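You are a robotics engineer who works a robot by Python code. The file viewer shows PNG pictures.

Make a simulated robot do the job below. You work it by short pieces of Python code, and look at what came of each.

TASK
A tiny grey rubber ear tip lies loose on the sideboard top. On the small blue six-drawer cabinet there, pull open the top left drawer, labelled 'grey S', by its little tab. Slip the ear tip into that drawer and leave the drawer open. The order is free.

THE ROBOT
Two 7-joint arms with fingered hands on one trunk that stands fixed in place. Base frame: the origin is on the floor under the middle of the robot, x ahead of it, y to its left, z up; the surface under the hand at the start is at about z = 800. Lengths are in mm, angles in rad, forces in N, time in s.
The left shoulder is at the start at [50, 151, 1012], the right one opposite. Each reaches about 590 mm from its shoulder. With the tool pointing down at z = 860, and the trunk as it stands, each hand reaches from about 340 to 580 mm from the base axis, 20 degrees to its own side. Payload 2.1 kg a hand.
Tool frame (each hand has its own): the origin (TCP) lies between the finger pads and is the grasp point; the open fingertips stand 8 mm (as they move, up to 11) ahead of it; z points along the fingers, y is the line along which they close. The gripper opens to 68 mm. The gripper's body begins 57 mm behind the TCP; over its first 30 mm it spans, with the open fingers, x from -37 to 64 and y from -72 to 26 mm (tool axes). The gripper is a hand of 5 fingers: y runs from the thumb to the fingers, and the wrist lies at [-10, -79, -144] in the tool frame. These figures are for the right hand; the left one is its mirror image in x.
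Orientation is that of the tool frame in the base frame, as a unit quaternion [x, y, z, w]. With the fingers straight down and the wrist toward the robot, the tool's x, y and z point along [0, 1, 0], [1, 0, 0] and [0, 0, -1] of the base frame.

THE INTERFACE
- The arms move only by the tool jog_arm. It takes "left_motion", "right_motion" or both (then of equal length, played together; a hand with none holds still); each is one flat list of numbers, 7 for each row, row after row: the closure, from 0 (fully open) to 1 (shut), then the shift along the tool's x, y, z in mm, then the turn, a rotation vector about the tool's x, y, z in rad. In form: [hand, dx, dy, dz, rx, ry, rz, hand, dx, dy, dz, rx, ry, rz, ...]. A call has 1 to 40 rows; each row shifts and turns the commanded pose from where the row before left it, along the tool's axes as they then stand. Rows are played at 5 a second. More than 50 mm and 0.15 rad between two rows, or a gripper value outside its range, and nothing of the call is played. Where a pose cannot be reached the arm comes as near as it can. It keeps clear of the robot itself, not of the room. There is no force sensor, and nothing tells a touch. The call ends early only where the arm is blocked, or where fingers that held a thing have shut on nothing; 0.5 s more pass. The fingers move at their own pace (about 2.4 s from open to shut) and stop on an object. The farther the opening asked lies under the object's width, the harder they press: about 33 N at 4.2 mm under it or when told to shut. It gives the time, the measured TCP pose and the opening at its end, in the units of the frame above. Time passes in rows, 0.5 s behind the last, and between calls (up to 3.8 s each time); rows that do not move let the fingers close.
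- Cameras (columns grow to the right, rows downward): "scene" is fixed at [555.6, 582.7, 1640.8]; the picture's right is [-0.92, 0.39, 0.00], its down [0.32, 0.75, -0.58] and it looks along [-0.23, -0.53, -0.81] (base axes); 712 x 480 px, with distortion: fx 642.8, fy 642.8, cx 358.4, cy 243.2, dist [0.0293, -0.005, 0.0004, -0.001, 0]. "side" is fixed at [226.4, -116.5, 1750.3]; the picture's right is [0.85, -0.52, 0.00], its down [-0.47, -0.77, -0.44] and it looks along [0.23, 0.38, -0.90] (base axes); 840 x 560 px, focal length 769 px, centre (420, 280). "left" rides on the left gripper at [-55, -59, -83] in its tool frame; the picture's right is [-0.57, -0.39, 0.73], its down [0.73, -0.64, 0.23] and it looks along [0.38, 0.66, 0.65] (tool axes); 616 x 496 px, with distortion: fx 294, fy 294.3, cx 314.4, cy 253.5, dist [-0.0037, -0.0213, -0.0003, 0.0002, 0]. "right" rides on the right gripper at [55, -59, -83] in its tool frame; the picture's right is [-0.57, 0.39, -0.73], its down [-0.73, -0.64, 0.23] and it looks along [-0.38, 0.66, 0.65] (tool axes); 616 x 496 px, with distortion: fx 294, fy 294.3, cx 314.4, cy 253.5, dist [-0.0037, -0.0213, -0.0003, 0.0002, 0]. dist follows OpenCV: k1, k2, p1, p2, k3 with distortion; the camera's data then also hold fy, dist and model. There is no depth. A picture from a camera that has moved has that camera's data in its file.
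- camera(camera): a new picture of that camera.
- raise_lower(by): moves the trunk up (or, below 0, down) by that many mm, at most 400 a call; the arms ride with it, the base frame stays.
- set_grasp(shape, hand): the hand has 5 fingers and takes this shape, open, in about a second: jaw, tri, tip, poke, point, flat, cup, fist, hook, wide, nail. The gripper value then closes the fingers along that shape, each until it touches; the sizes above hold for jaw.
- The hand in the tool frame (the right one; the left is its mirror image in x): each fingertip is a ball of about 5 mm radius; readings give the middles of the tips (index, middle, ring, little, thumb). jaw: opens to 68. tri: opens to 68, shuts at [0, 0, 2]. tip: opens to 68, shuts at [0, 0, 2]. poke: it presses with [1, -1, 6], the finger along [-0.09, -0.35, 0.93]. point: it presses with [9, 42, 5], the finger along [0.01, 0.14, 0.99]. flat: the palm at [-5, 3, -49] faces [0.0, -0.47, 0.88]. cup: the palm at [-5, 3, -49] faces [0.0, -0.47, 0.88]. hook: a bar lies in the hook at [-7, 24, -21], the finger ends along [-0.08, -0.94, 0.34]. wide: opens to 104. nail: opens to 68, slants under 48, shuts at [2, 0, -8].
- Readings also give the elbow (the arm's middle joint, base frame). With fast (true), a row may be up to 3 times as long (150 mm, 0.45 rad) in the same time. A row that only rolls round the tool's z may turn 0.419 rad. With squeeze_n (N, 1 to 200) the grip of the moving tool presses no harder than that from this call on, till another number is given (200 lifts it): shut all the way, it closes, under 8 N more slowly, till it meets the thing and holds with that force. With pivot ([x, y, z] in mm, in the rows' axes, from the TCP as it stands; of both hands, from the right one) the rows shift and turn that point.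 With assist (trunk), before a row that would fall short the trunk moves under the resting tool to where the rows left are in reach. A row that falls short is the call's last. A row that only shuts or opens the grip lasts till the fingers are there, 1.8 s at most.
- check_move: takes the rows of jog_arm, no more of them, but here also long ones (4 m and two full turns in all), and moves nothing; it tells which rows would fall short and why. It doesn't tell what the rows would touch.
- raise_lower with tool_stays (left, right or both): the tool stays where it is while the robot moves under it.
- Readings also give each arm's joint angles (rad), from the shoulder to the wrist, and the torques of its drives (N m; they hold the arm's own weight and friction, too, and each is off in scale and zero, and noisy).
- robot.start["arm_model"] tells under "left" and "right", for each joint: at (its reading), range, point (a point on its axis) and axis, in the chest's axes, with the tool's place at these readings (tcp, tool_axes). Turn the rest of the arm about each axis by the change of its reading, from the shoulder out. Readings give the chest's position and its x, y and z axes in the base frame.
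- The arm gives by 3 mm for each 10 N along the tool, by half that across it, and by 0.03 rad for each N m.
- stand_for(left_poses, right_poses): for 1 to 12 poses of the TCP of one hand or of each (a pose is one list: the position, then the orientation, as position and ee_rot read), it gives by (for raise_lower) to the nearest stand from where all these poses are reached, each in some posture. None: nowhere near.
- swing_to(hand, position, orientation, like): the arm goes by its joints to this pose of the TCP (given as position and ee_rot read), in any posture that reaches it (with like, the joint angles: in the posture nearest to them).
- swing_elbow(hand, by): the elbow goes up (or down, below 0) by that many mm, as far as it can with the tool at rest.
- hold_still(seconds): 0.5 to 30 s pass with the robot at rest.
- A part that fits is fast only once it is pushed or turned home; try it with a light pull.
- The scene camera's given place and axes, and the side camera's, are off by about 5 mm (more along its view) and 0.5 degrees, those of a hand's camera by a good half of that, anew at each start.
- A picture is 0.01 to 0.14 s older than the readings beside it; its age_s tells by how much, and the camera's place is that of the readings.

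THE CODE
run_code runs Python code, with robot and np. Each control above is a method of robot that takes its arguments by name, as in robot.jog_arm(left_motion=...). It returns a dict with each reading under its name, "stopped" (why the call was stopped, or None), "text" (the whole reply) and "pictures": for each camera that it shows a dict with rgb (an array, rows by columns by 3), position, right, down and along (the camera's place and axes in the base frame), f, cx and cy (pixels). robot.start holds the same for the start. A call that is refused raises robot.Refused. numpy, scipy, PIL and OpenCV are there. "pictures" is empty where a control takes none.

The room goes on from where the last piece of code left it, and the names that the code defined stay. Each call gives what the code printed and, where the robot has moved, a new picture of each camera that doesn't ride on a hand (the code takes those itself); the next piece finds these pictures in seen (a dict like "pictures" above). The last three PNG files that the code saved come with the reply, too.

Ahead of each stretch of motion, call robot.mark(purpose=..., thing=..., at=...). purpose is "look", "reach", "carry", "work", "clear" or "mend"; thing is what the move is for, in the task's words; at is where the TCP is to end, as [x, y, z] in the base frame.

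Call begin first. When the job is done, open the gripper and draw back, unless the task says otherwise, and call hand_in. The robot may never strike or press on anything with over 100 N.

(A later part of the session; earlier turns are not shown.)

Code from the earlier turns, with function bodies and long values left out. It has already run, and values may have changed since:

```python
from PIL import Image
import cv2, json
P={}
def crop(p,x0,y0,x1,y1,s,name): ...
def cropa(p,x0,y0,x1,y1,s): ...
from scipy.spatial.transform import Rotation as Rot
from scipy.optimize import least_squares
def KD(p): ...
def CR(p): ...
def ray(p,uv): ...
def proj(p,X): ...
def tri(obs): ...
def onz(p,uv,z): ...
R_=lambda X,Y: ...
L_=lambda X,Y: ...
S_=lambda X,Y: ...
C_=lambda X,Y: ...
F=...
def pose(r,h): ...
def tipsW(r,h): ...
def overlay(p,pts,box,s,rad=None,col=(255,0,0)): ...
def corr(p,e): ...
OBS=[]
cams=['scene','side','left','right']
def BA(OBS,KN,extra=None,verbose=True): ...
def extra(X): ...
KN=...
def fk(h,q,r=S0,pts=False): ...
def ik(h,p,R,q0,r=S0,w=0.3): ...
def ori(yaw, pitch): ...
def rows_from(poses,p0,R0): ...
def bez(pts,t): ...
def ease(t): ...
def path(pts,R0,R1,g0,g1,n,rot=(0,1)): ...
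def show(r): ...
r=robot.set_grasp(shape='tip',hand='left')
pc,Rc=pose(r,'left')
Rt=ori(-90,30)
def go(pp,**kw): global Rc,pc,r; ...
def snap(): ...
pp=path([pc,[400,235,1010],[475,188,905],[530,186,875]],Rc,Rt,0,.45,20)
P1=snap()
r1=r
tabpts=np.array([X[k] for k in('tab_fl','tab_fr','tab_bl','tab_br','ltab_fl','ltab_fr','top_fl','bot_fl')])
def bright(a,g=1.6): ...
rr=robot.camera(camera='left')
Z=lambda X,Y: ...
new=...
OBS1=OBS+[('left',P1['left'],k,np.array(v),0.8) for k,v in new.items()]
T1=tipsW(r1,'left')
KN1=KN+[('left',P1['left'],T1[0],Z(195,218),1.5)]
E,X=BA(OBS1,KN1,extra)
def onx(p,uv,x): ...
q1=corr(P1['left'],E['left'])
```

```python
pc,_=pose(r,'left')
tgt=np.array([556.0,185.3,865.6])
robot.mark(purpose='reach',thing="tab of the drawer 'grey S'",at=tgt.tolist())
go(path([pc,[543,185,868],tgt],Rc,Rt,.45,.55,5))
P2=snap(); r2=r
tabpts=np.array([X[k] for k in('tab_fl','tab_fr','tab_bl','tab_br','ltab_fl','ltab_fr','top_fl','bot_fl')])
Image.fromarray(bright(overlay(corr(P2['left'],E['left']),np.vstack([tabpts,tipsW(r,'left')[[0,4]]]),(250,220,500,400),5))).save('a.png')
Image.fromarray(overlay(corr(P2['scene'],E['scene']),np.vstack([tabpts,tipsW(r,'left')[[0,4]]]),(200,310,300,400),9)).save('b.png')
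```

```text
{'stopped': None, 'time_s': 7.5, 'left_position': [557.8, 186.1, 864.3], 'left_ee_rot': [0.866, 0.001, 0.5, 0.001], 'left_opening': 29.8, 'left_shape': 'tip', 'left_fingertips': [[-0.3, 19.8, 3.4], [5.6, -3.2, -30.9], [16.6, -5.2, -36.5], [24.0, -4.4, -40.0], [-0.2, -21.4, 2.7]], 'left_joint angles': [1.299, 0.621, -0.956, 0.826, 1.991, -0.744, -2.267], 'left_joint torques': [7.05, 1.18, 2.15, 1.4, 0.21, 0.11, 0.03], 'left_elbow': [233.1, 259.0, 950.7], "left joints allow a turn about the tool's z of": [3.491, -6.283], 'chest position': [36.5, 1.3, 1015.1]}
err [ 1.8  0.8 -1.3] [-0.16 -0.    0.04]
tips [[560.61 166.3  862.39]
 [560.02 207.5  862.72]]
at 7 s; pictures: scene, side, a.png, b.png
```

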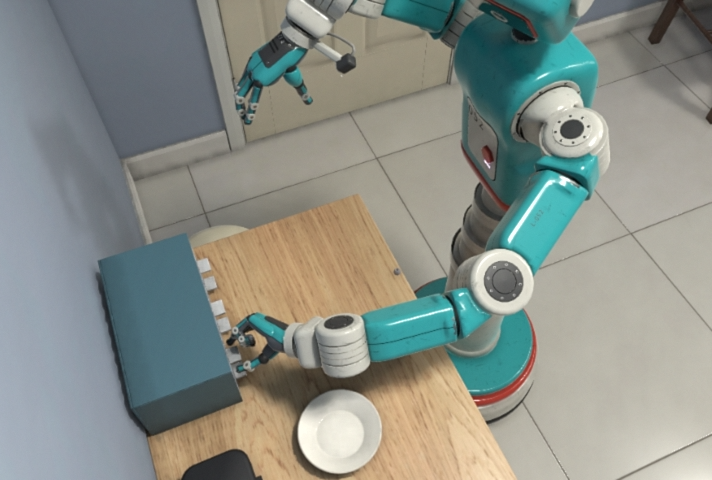

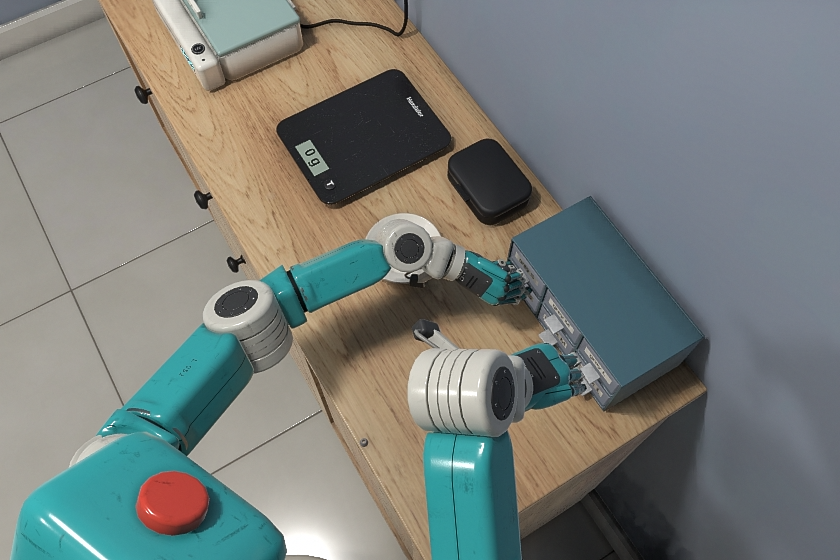

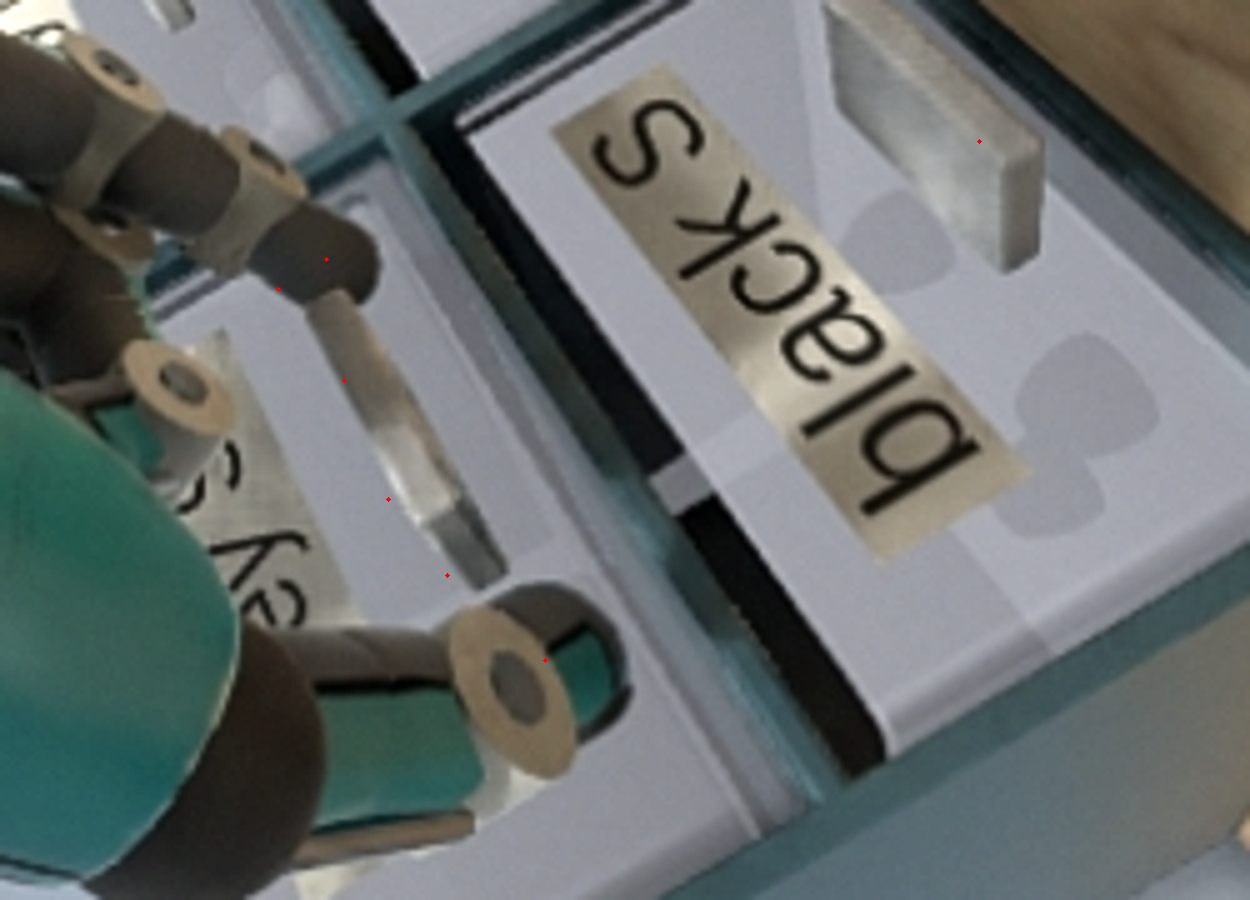

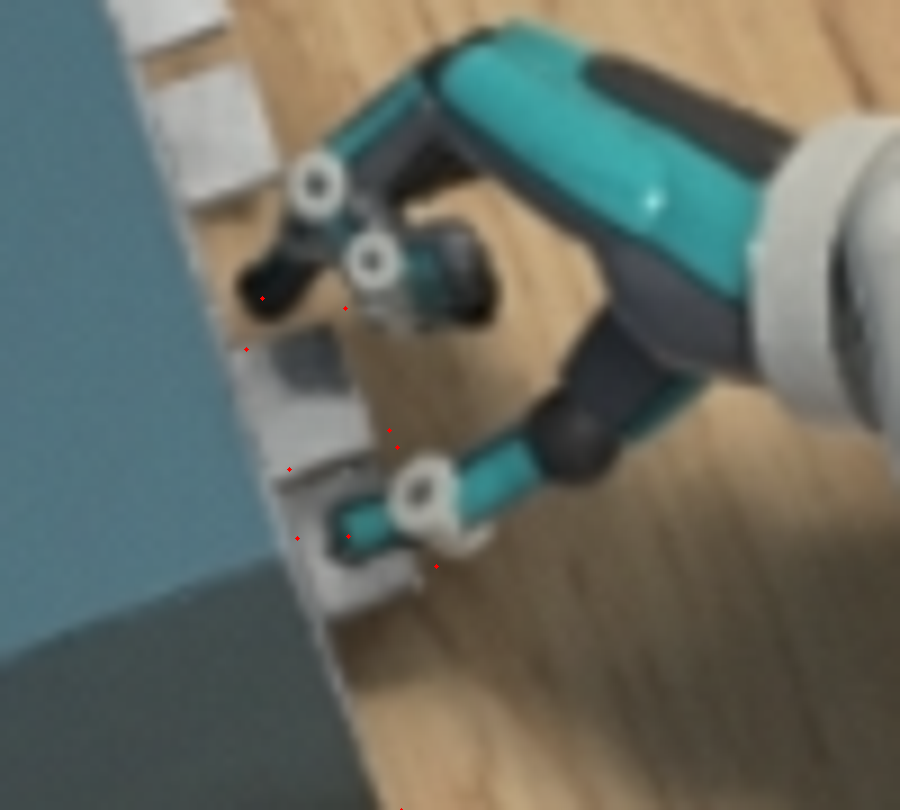

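```python
Image.fromarray(np.hstack([cropa(P1['side'],490,185,720,425,3),cropa(P2['side'],490,185,720,425,3)])).save('a.png')
def shift(a,b,uv,w=9):
    u,v=int(uv[0]),int(uv[1]); A=cv2.cvtColor(a['rgb'],cv2.COLOR_RGB2GRAY);B=cv2.cvtColor(b['rgb'],cv2.COLOR_RGB2GRAY)
    p=np.array([[[u,v]]],np.float32); q,_,_=cv2.calcOpticalFlowPyrLK(A,B,p,None,winSize=(2*w+1,2*w+1),maxLevel=1); return (q-p)[0,0]
for k in ['top_bl','top_br','top_fr','top_fl']:
    ob=[]
    for c in ['side','scene']:
        d=shift(P1[c],P2[c],F[k][c]); print(k,c,d, onz(corr(P[c],E[c]),np.array(F[k][c])+d,901)-onz(corr(P[c],E[c]),F[k][c],901))
        ob.append((corr(P[c],E[c]),np.array(F[k][c])+d))
    print(tri(ob)[0]-X[k])
Image.fromarray(bright(overlay(corr(P2['left'],E['left']),np.vstack([tabpts,X['top_fr']]),(0,0,616,496),2))).save('b.png')
Image.fromarray(bright(overlay(corr(P2['right'],E['right']),np.vstack([tabpts,tipsW(r,'left')[[0,4]]]),(50,40,170,160),8),1.3)).save('c.png')
```

```text
top_bl side [ 2.26 -0.7 ] [ 3.11 -0.67  0.  ]
top_bl scene [-1.15  0.35] [ 1.32 -0.12  0.  ]
[ 2.45 -0.14  0.05]
top_br side [0.6  0.21] [ 0.43 -0.57  0.  ]
top_br scene [-0.63 -0.24] [ 0.71 -0.73  0.  ]
[ 0.41 -0.83  0.35]
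top_fr side [ 0.26 -0.65] [0.73 0.46 0.  ]
top_fr scene [-0.32  0.27] [0.54 0.27 0.  ]
[0.28 0.27 1.6 ]
top_fl side [ 1.61 -1.37] [2.82 0.56 0.  ]
top_fl scene [-1.12  1.31] [1.76 1.11 0.  ]
[ 1.67  0.26 -0.83]
at 7 s; pictures: a.png, b.png, c.png
```

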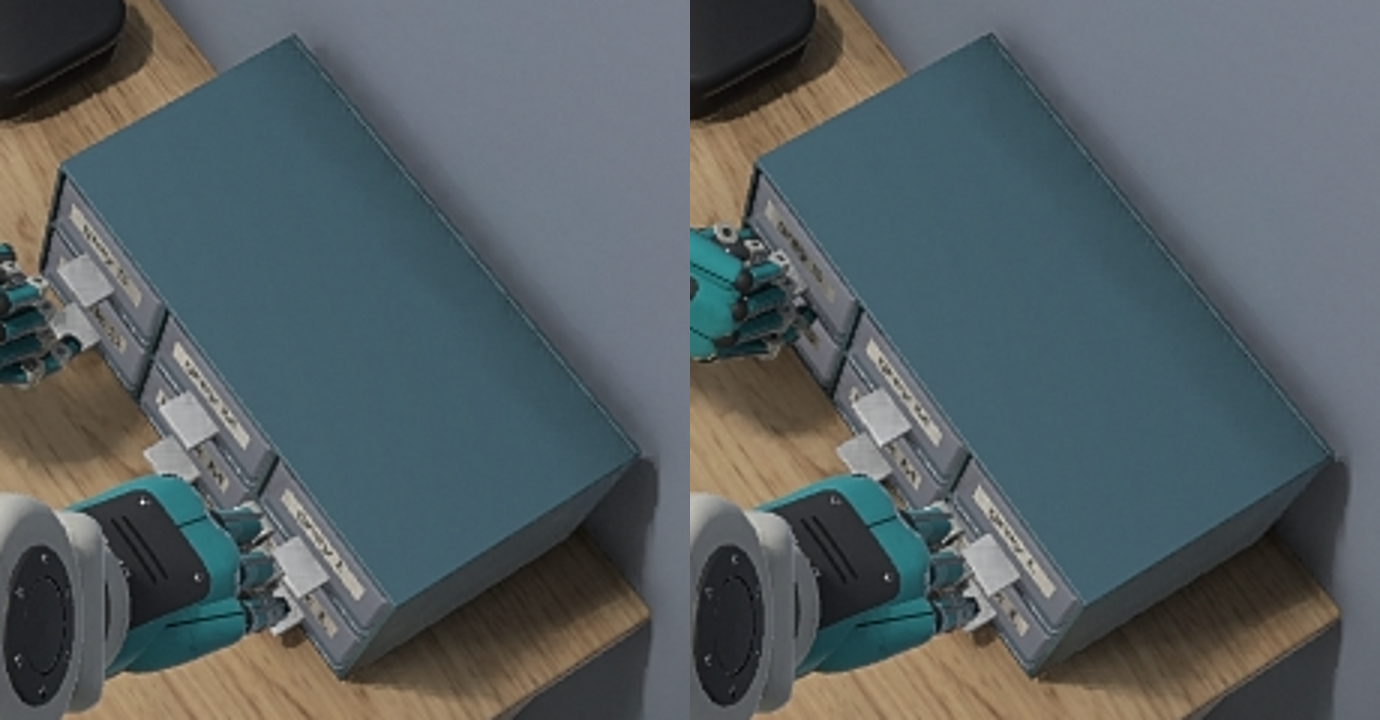

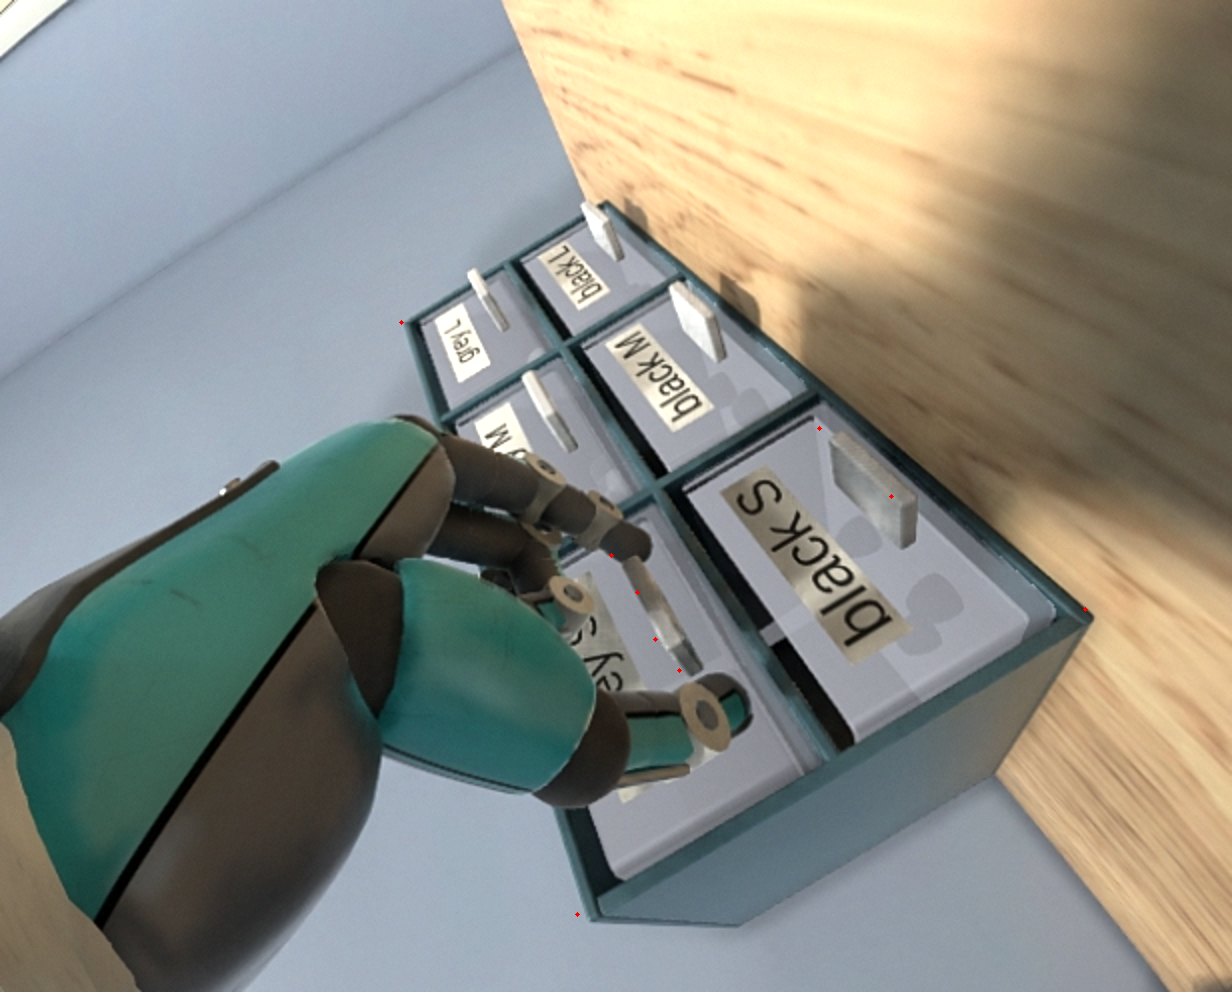

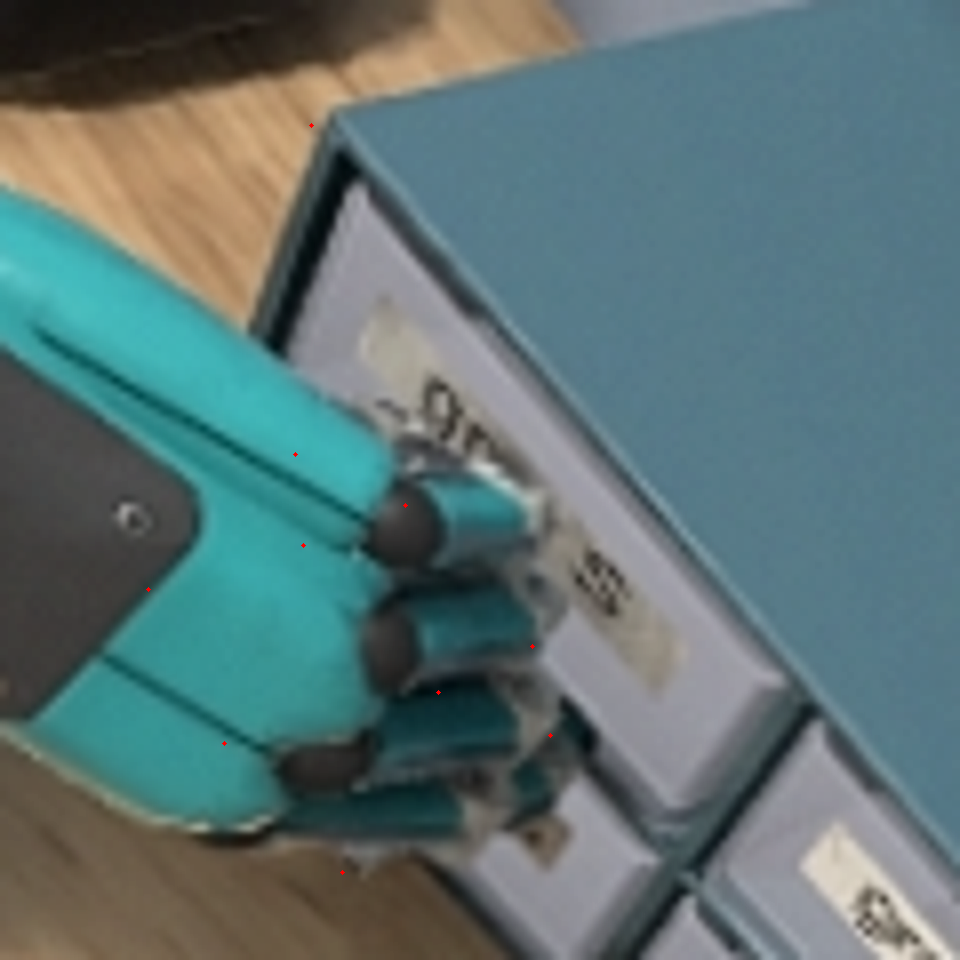

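```python
Z2=lambda X,Y:(250+X/5,220+Y/5)
n2={'tab_fl':Z2(418,528),'tab_fr':Z2(303,313),'tab_bl':Z2(474,592),'ltab_fl':Z2(1001,163),'ltab_fr':(828/2,440/2),'bot_fl':(1096/2,618/2),'top_fl':(592/2,921/2),'top_fr':(405/2,322/2),'top_bl':(741/2,926/2)}
q2=corr(P2['left'],E['left'])
c0=np.array([557,185,865.])
def mv(v,W): return c0+Rot.from_rotvec(v[3:]).apply(W-c0)+v[:3]
s=least_squares(lambda v:np.r_[np.concatenate([proj(q2,mv(v,X[k]))[0]-uv for k,uv in n2.items()]),v[3:5]/.004],np.zeros(6),x_scale=[1,1,1,.01,.01,.01])
print(s.x[:3],np.degrees(s.x[3:]),s.fun)
for k in n2: print(k,mv(s.x,X[k]))
print(tipsW(r,'left')[[0,4]])
def ony(p,uv,y):
    o,d=ray(p,uv); return o+d*(y-o[1])/d[1]
print('index',ony(q2,Z2(331,259),165.8),'thumb',ony(q2,Z2(555,657),206.6))
```

```text
[ 2.23  1.5  -0.89] [-0.03  0.26 -0.64] [ 0.08 -0.82  0.37 -0.28  0.06  0.68  0.81  0.72  0.48 -1.31 -0.92  0.36 -0.19  0.08 -0.32  0.68 -0.76  0.26 -0.15  1.12]
tab_fl [552.13 197.53 865.5 ]
tab_fr [551.99 176.41 865.59]
tab_bl [567.09 197.47 865.48]
ltab_fl [551.81 197.32 816.92]
ltab_fr [551.07 176.48 817.17]
bot_fl [568.58 224.92 800.65]
top_fl [569.03 225.02 899.92]
top_fr [566.21   0.4  900.26]
top_bl [690.36 224.27 898.57]
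[[560.61 166.3  862.39]
 [560.02 207.5  862.72]]
index [561.5  165.8  862.09] thumb [562.79 206.6  862.14]
at 7 s; pictures: none, as the robot has not moved
```

```python
pc,_=pose(r,'left')
tgt=pc+[-1.3,0.4,1.7]
robot.mark(purpose='reach',thing="tab of the drawer 'grey S'",at=tgt.tolist())
go([(.6,tgt,Rt),(1,tgt,Rt)],squeeze_n=14)
P3=snap(); r3=r
Image.fromarray(bright(overlay(corr(P3['left'],E['left']),tipsW(r,'left')[[0,4]],(250,220,500,400),5))).save('a.png')
Image.fromarray(cropa(P3['scene'],200,310,300,400,9)).save('b.png')
```

```text
{'stopped': None, 'time_s': 9.8, 'left_position': [556.1, 185.6, 865.0], 'left_ee_rot': [0.866, 0.001, 0.5, 0.001], 'left_opening': 18.2, 'left_shape': 'tip', 'left_fingertips': [[-0.9, 13.9, 1.4], [5.9, -2.4, -38.4], [16.0, -5.0, -42.1], [23.6, -4.0, -46.5], [-0.8, -12.4, 2.1]], 'left_joint angles': [1.292, 0.646, -0.963, 0.874, 1.981, -0.733, -2.236], 'left_joint torques': [6.53, 0.43, 1.7, 0.87, 0.19, 0.02, 0.0], 'left_elbow': [225.6, 264.4, 948.4], "left joints allow a turn about the tool's z of": [3.491, -6.283], 'chest position': [36.9, 1.5, 1015.0]}
err [-0.4 -0.9 -1. ] [-0.16 -0.    0.04]
tips [[556.87 171.7  863.56]
 [557.51 198.   863.22]]
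at 10 s; pictures: scene, side, a.png, b.png
```

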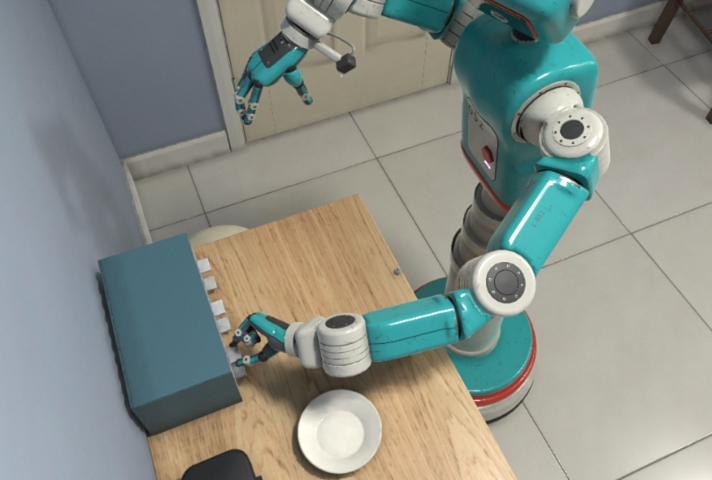

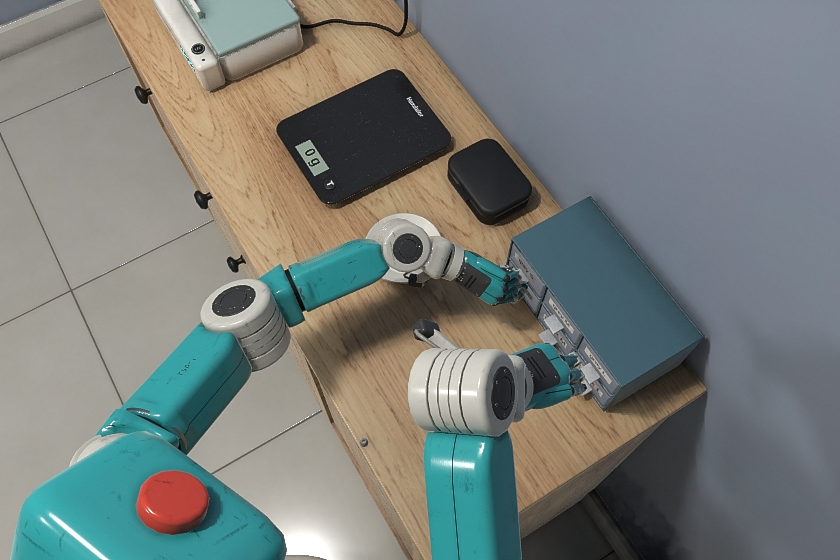

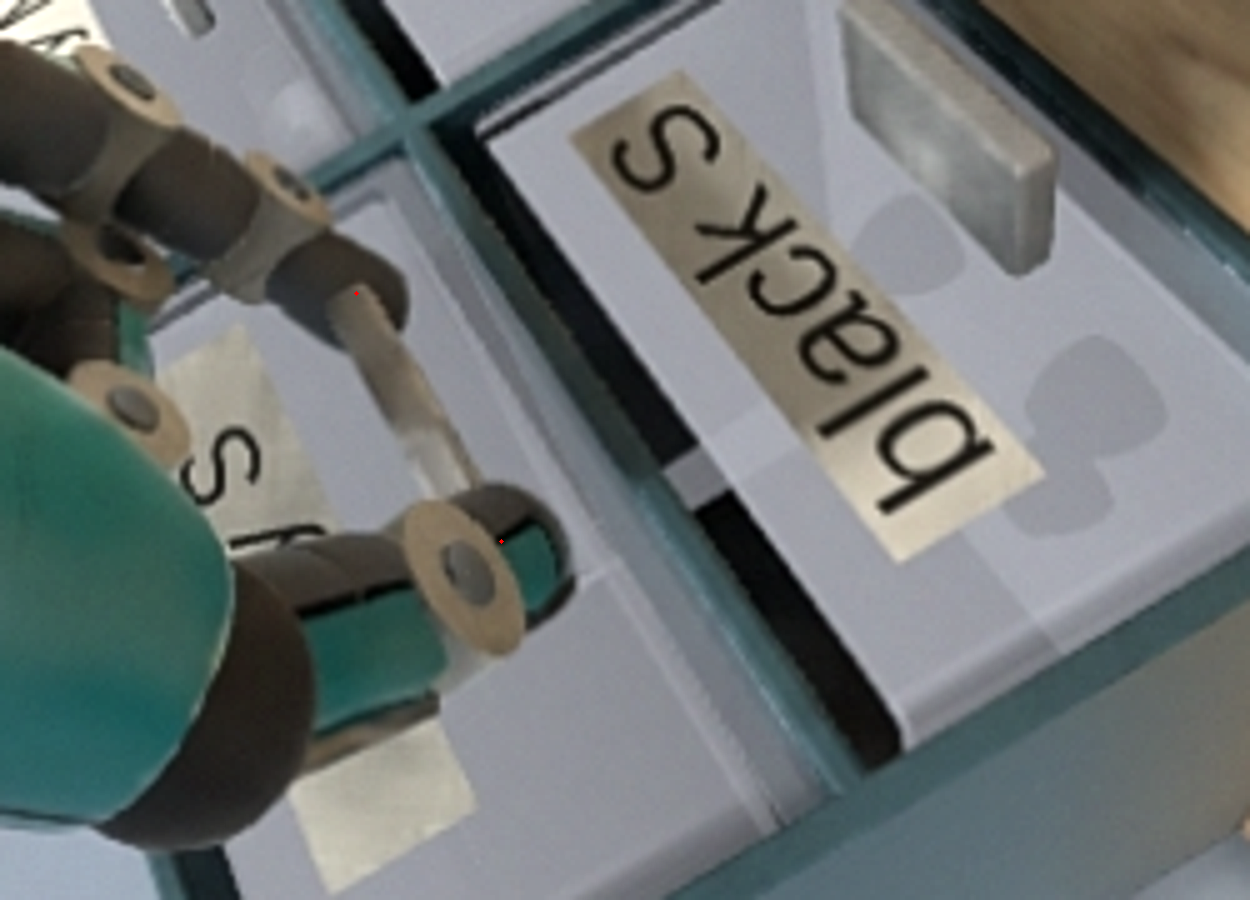

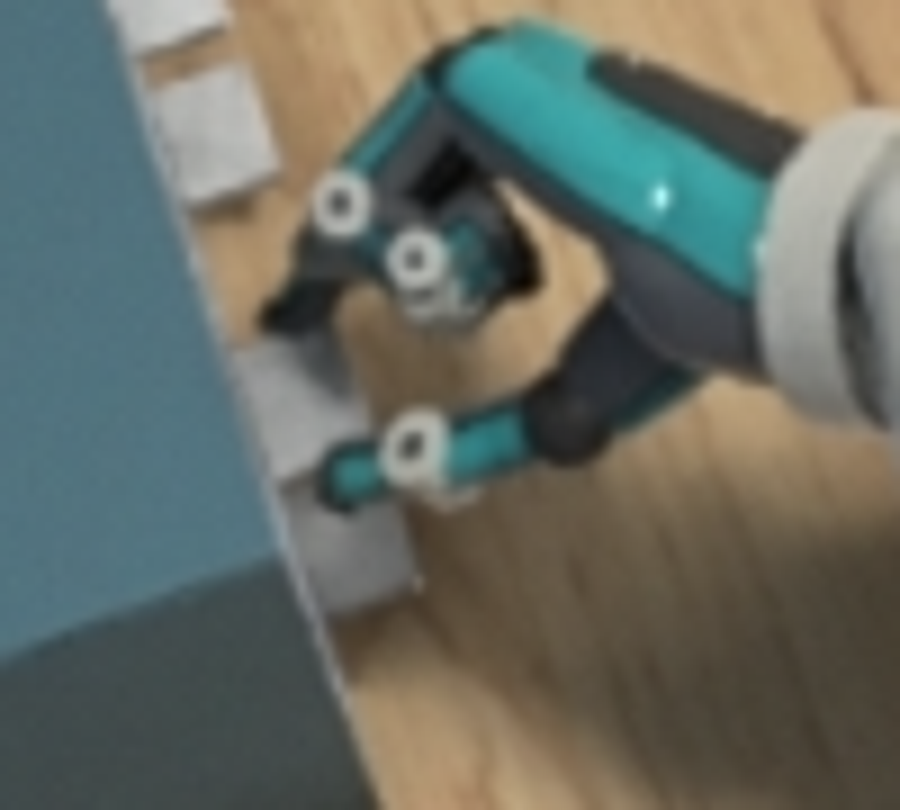

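```python
pg=pc.copy()
tgt=pg+[-30,0.35,0]
robot.mark(purpose='work',thing="drawer 'grey S'",at=tgt.tolist())
go(path([pc,tgt],Rc,Rt,1,1,7))
P4=snap(); r4=r
Image.fromarray(bright(cropa(P4['left'],0,0,616,496,2),1.3)).save('a.png')
Image.fromarray(cropa(P4['scene'],130,290,330,440,5)).save('b.png')
Image.fromarray(bright(cropa(P4['right'],20,20,200,200,5),1.3)).save('c.png')
```

```text
{'stopped': None, 'time_s': 11.7, 'left_position': [523.6, 187.5, 865.6], 'left_ee_rot': [0.865, 0.002, 0.502, 0.001], 'left_opening': 17.7, 'left_shape': 'tip', 'left_fingertips': [[-0.9, 13.9, 1.4], [5.9, -2.4, -38.4], [16.0, -5.0, -42.1], [24.4, -3.9, -46.2], [-0.3, -11.7, 2.2]], 'left_joint angles': [1.239, 0.852, -1.07, 1.23, 1.97, -0.588, -2.049], 'left_joint torques': [4.93, 0.89, 2.28, 1.23, 0.23, -0.1, 0.03], 'left_elbow': [198.6, 301.5, 947.9], "left joints allow a turn about the tool's z of": [3.665, -6.283], 'chest position': [35.8, 2.3, 1014.2]}
err [-2.9   0.65 -0.4 ] [-0.21 -0.26  0.14]
tips [[524.4  173.6  864.18]
 [525.33 199.2  864.2 ]]
at 12 s; pictures: scene, side, a.png, b.png, c.png
```

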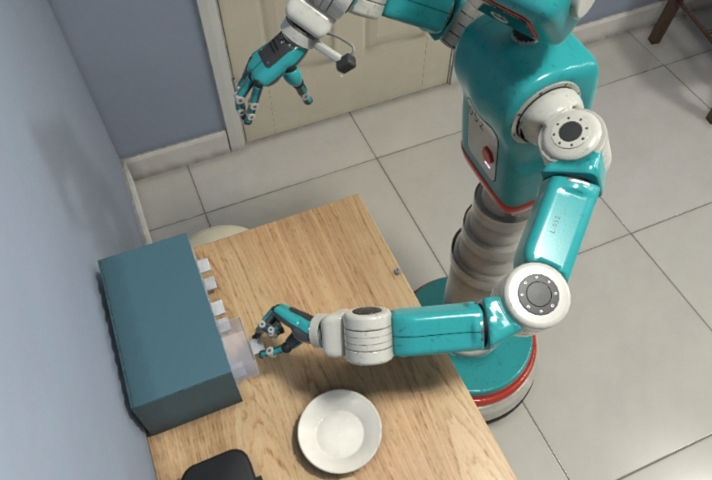

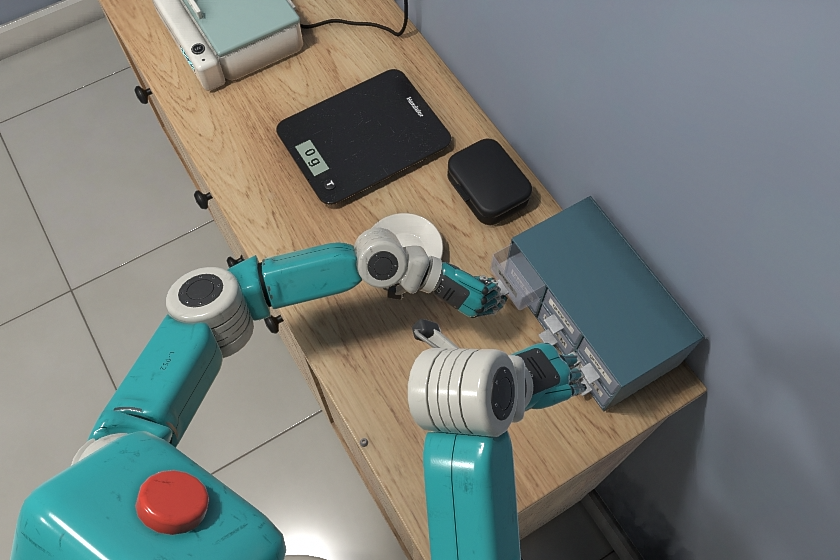

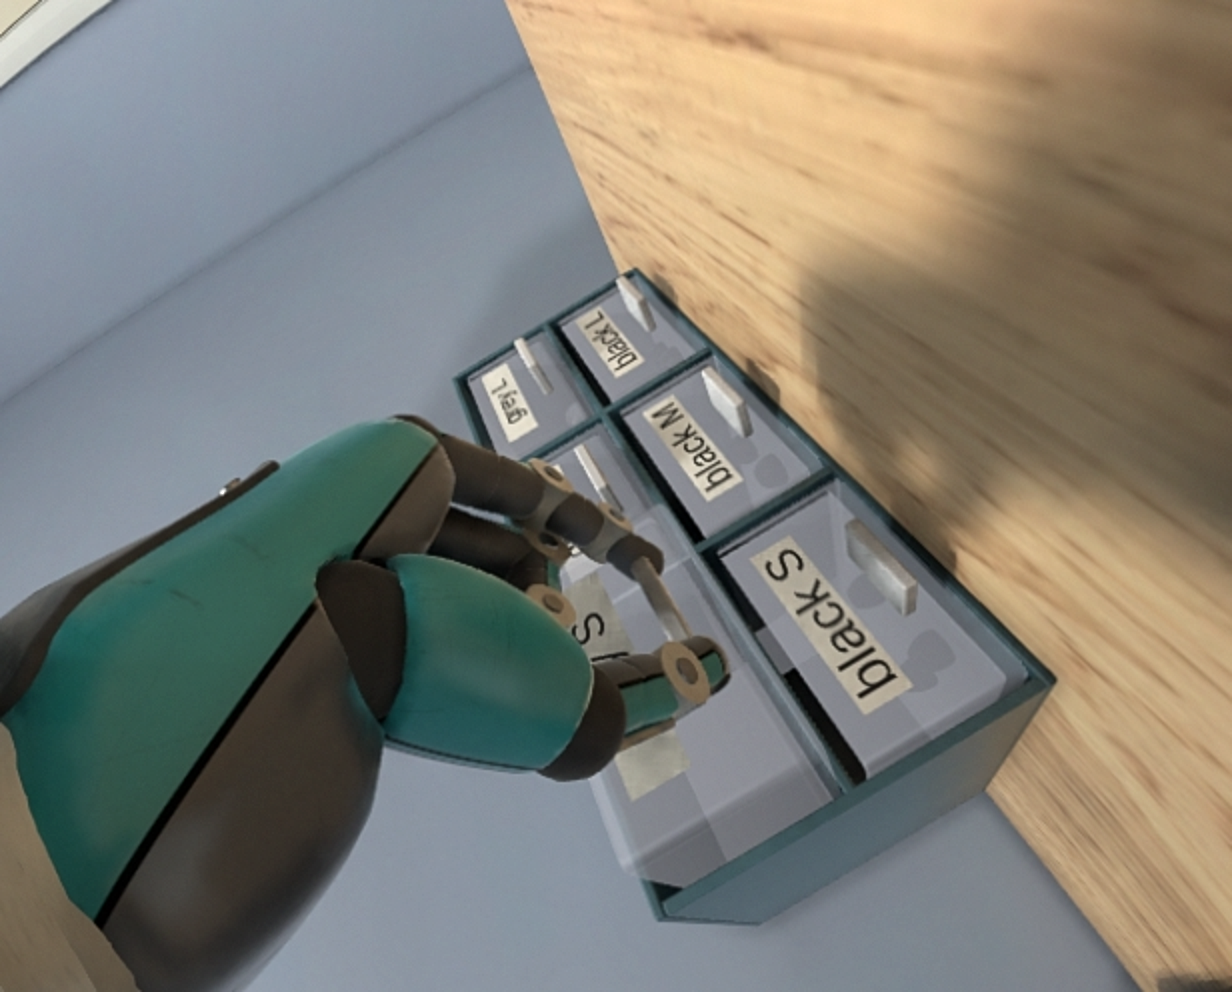

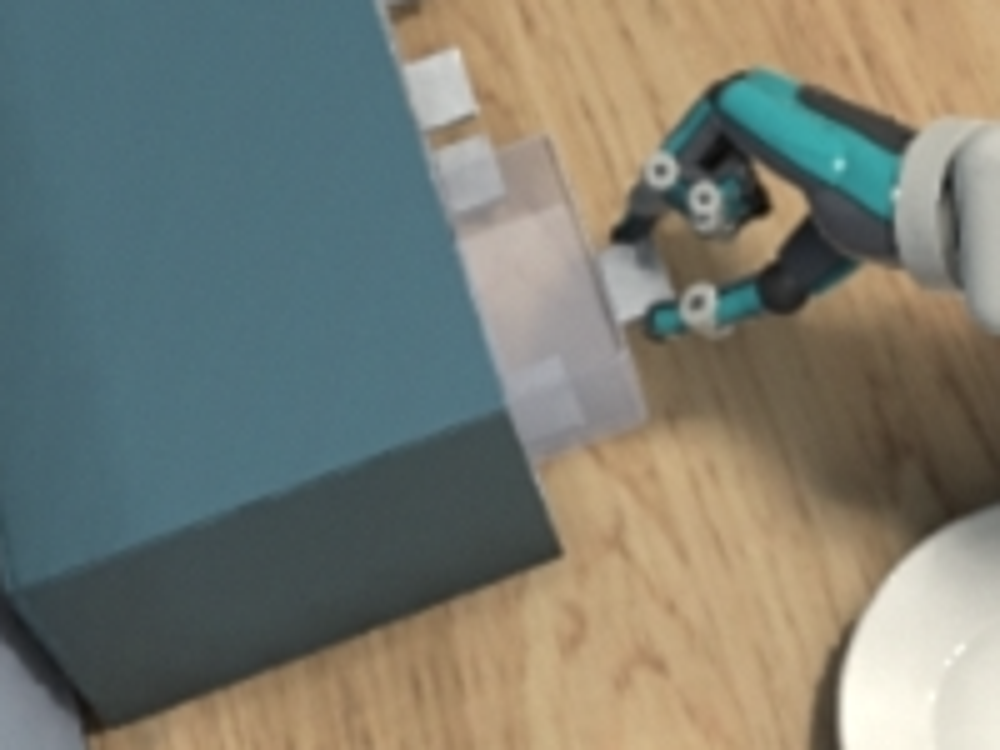

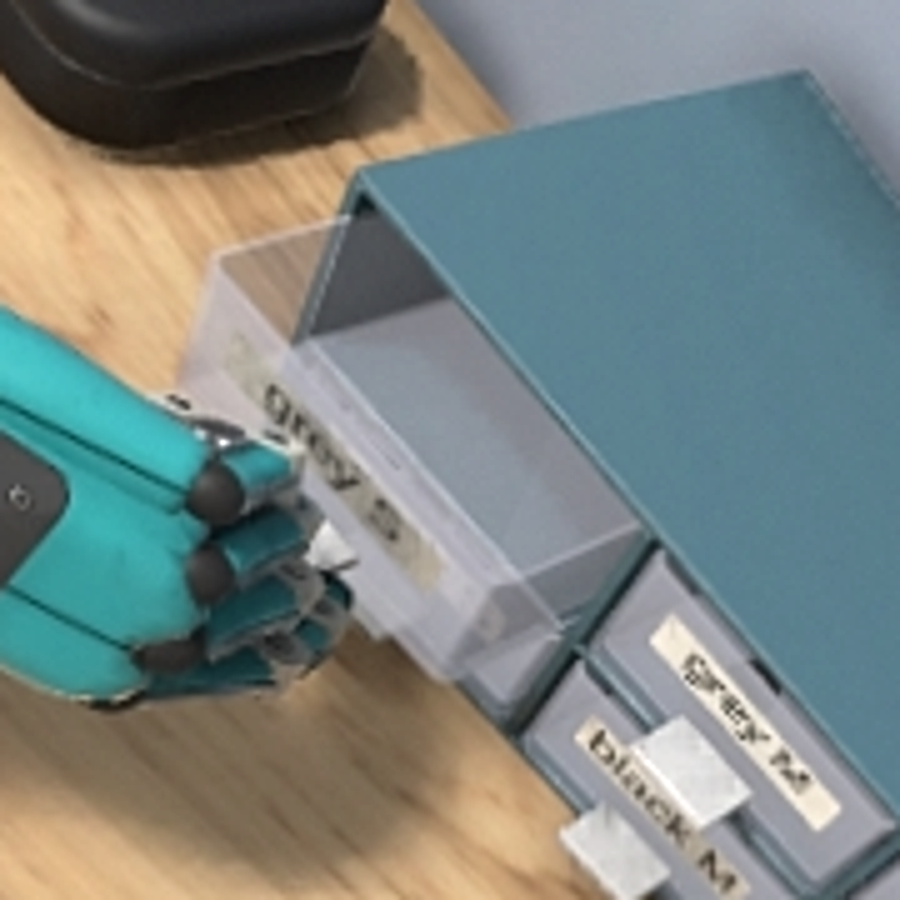

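```python
tgt=pg+[-74,0.5,0]
robot.mark(purpose='work',thing="drawer 'grey S'",at=tgt.tolist())
go(path([pc,tgt],Rc,Rt,1,1,8))
P5=snap(); r5=r
Image.fromarray(bright(cropa(P5['left'],0,0,616,496,2),1.3)).save('a.png')
Image.fromarray(np.hstack([cropa(P5['scene'],190,280,330,420,5),cropa(P5['side'],440,215,580,355,5)])).save('b.png')
Image.fromarray(bright(cropa(P5['right'],0,30,180,210,5),1.3)).save('c.png')
for k in ['top_bl','top_br']:
    print(k,shift(P2['side'],P5['side'],F[k]['side']))
```

```text
{'stopped': None, 'time_s': 14.4, 'left_position': [480.2, 186.8, 865.7], 'left_ee_rot': [0.866, 0.002, 0.5, 0.002], 'left_opening': 17.6, 'left_shape': 'tip', 'left_fingertips': [[-0.9, 13.9, 1.4], [5.9, -2.4, -38.4], [16.0, -5.0, -42.1], [24.4, -3.9, -46.2], [-0.8, -11.4, 2.7]], 'left_joint angles': [1.166, 1.065, -1.103, 1.571, 1.883, -0.468, -1.861], 'left_joint torques': [5.02, 1.96, 3.12, 0.01, 0.07, 0.26, -0.05], 'left_elbow': [164.0, 331.2, 956.6], "left joints allow a turn about the tool's z of": [3.665, -6.283], 'chest position': [35.6, 1.8, 1014.2]}
err [-2.3 -0.2 -0.3] [-0.31 -0.    0.08]
tips [[480.98 172.89 864.3 ]
 [482.12 198.19 863.59]]
top_bl [-0.09  0.05]
top_br [0.08 0.07]
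at 14 s; pictures: scene, side, a.png, b.png, c.png
```

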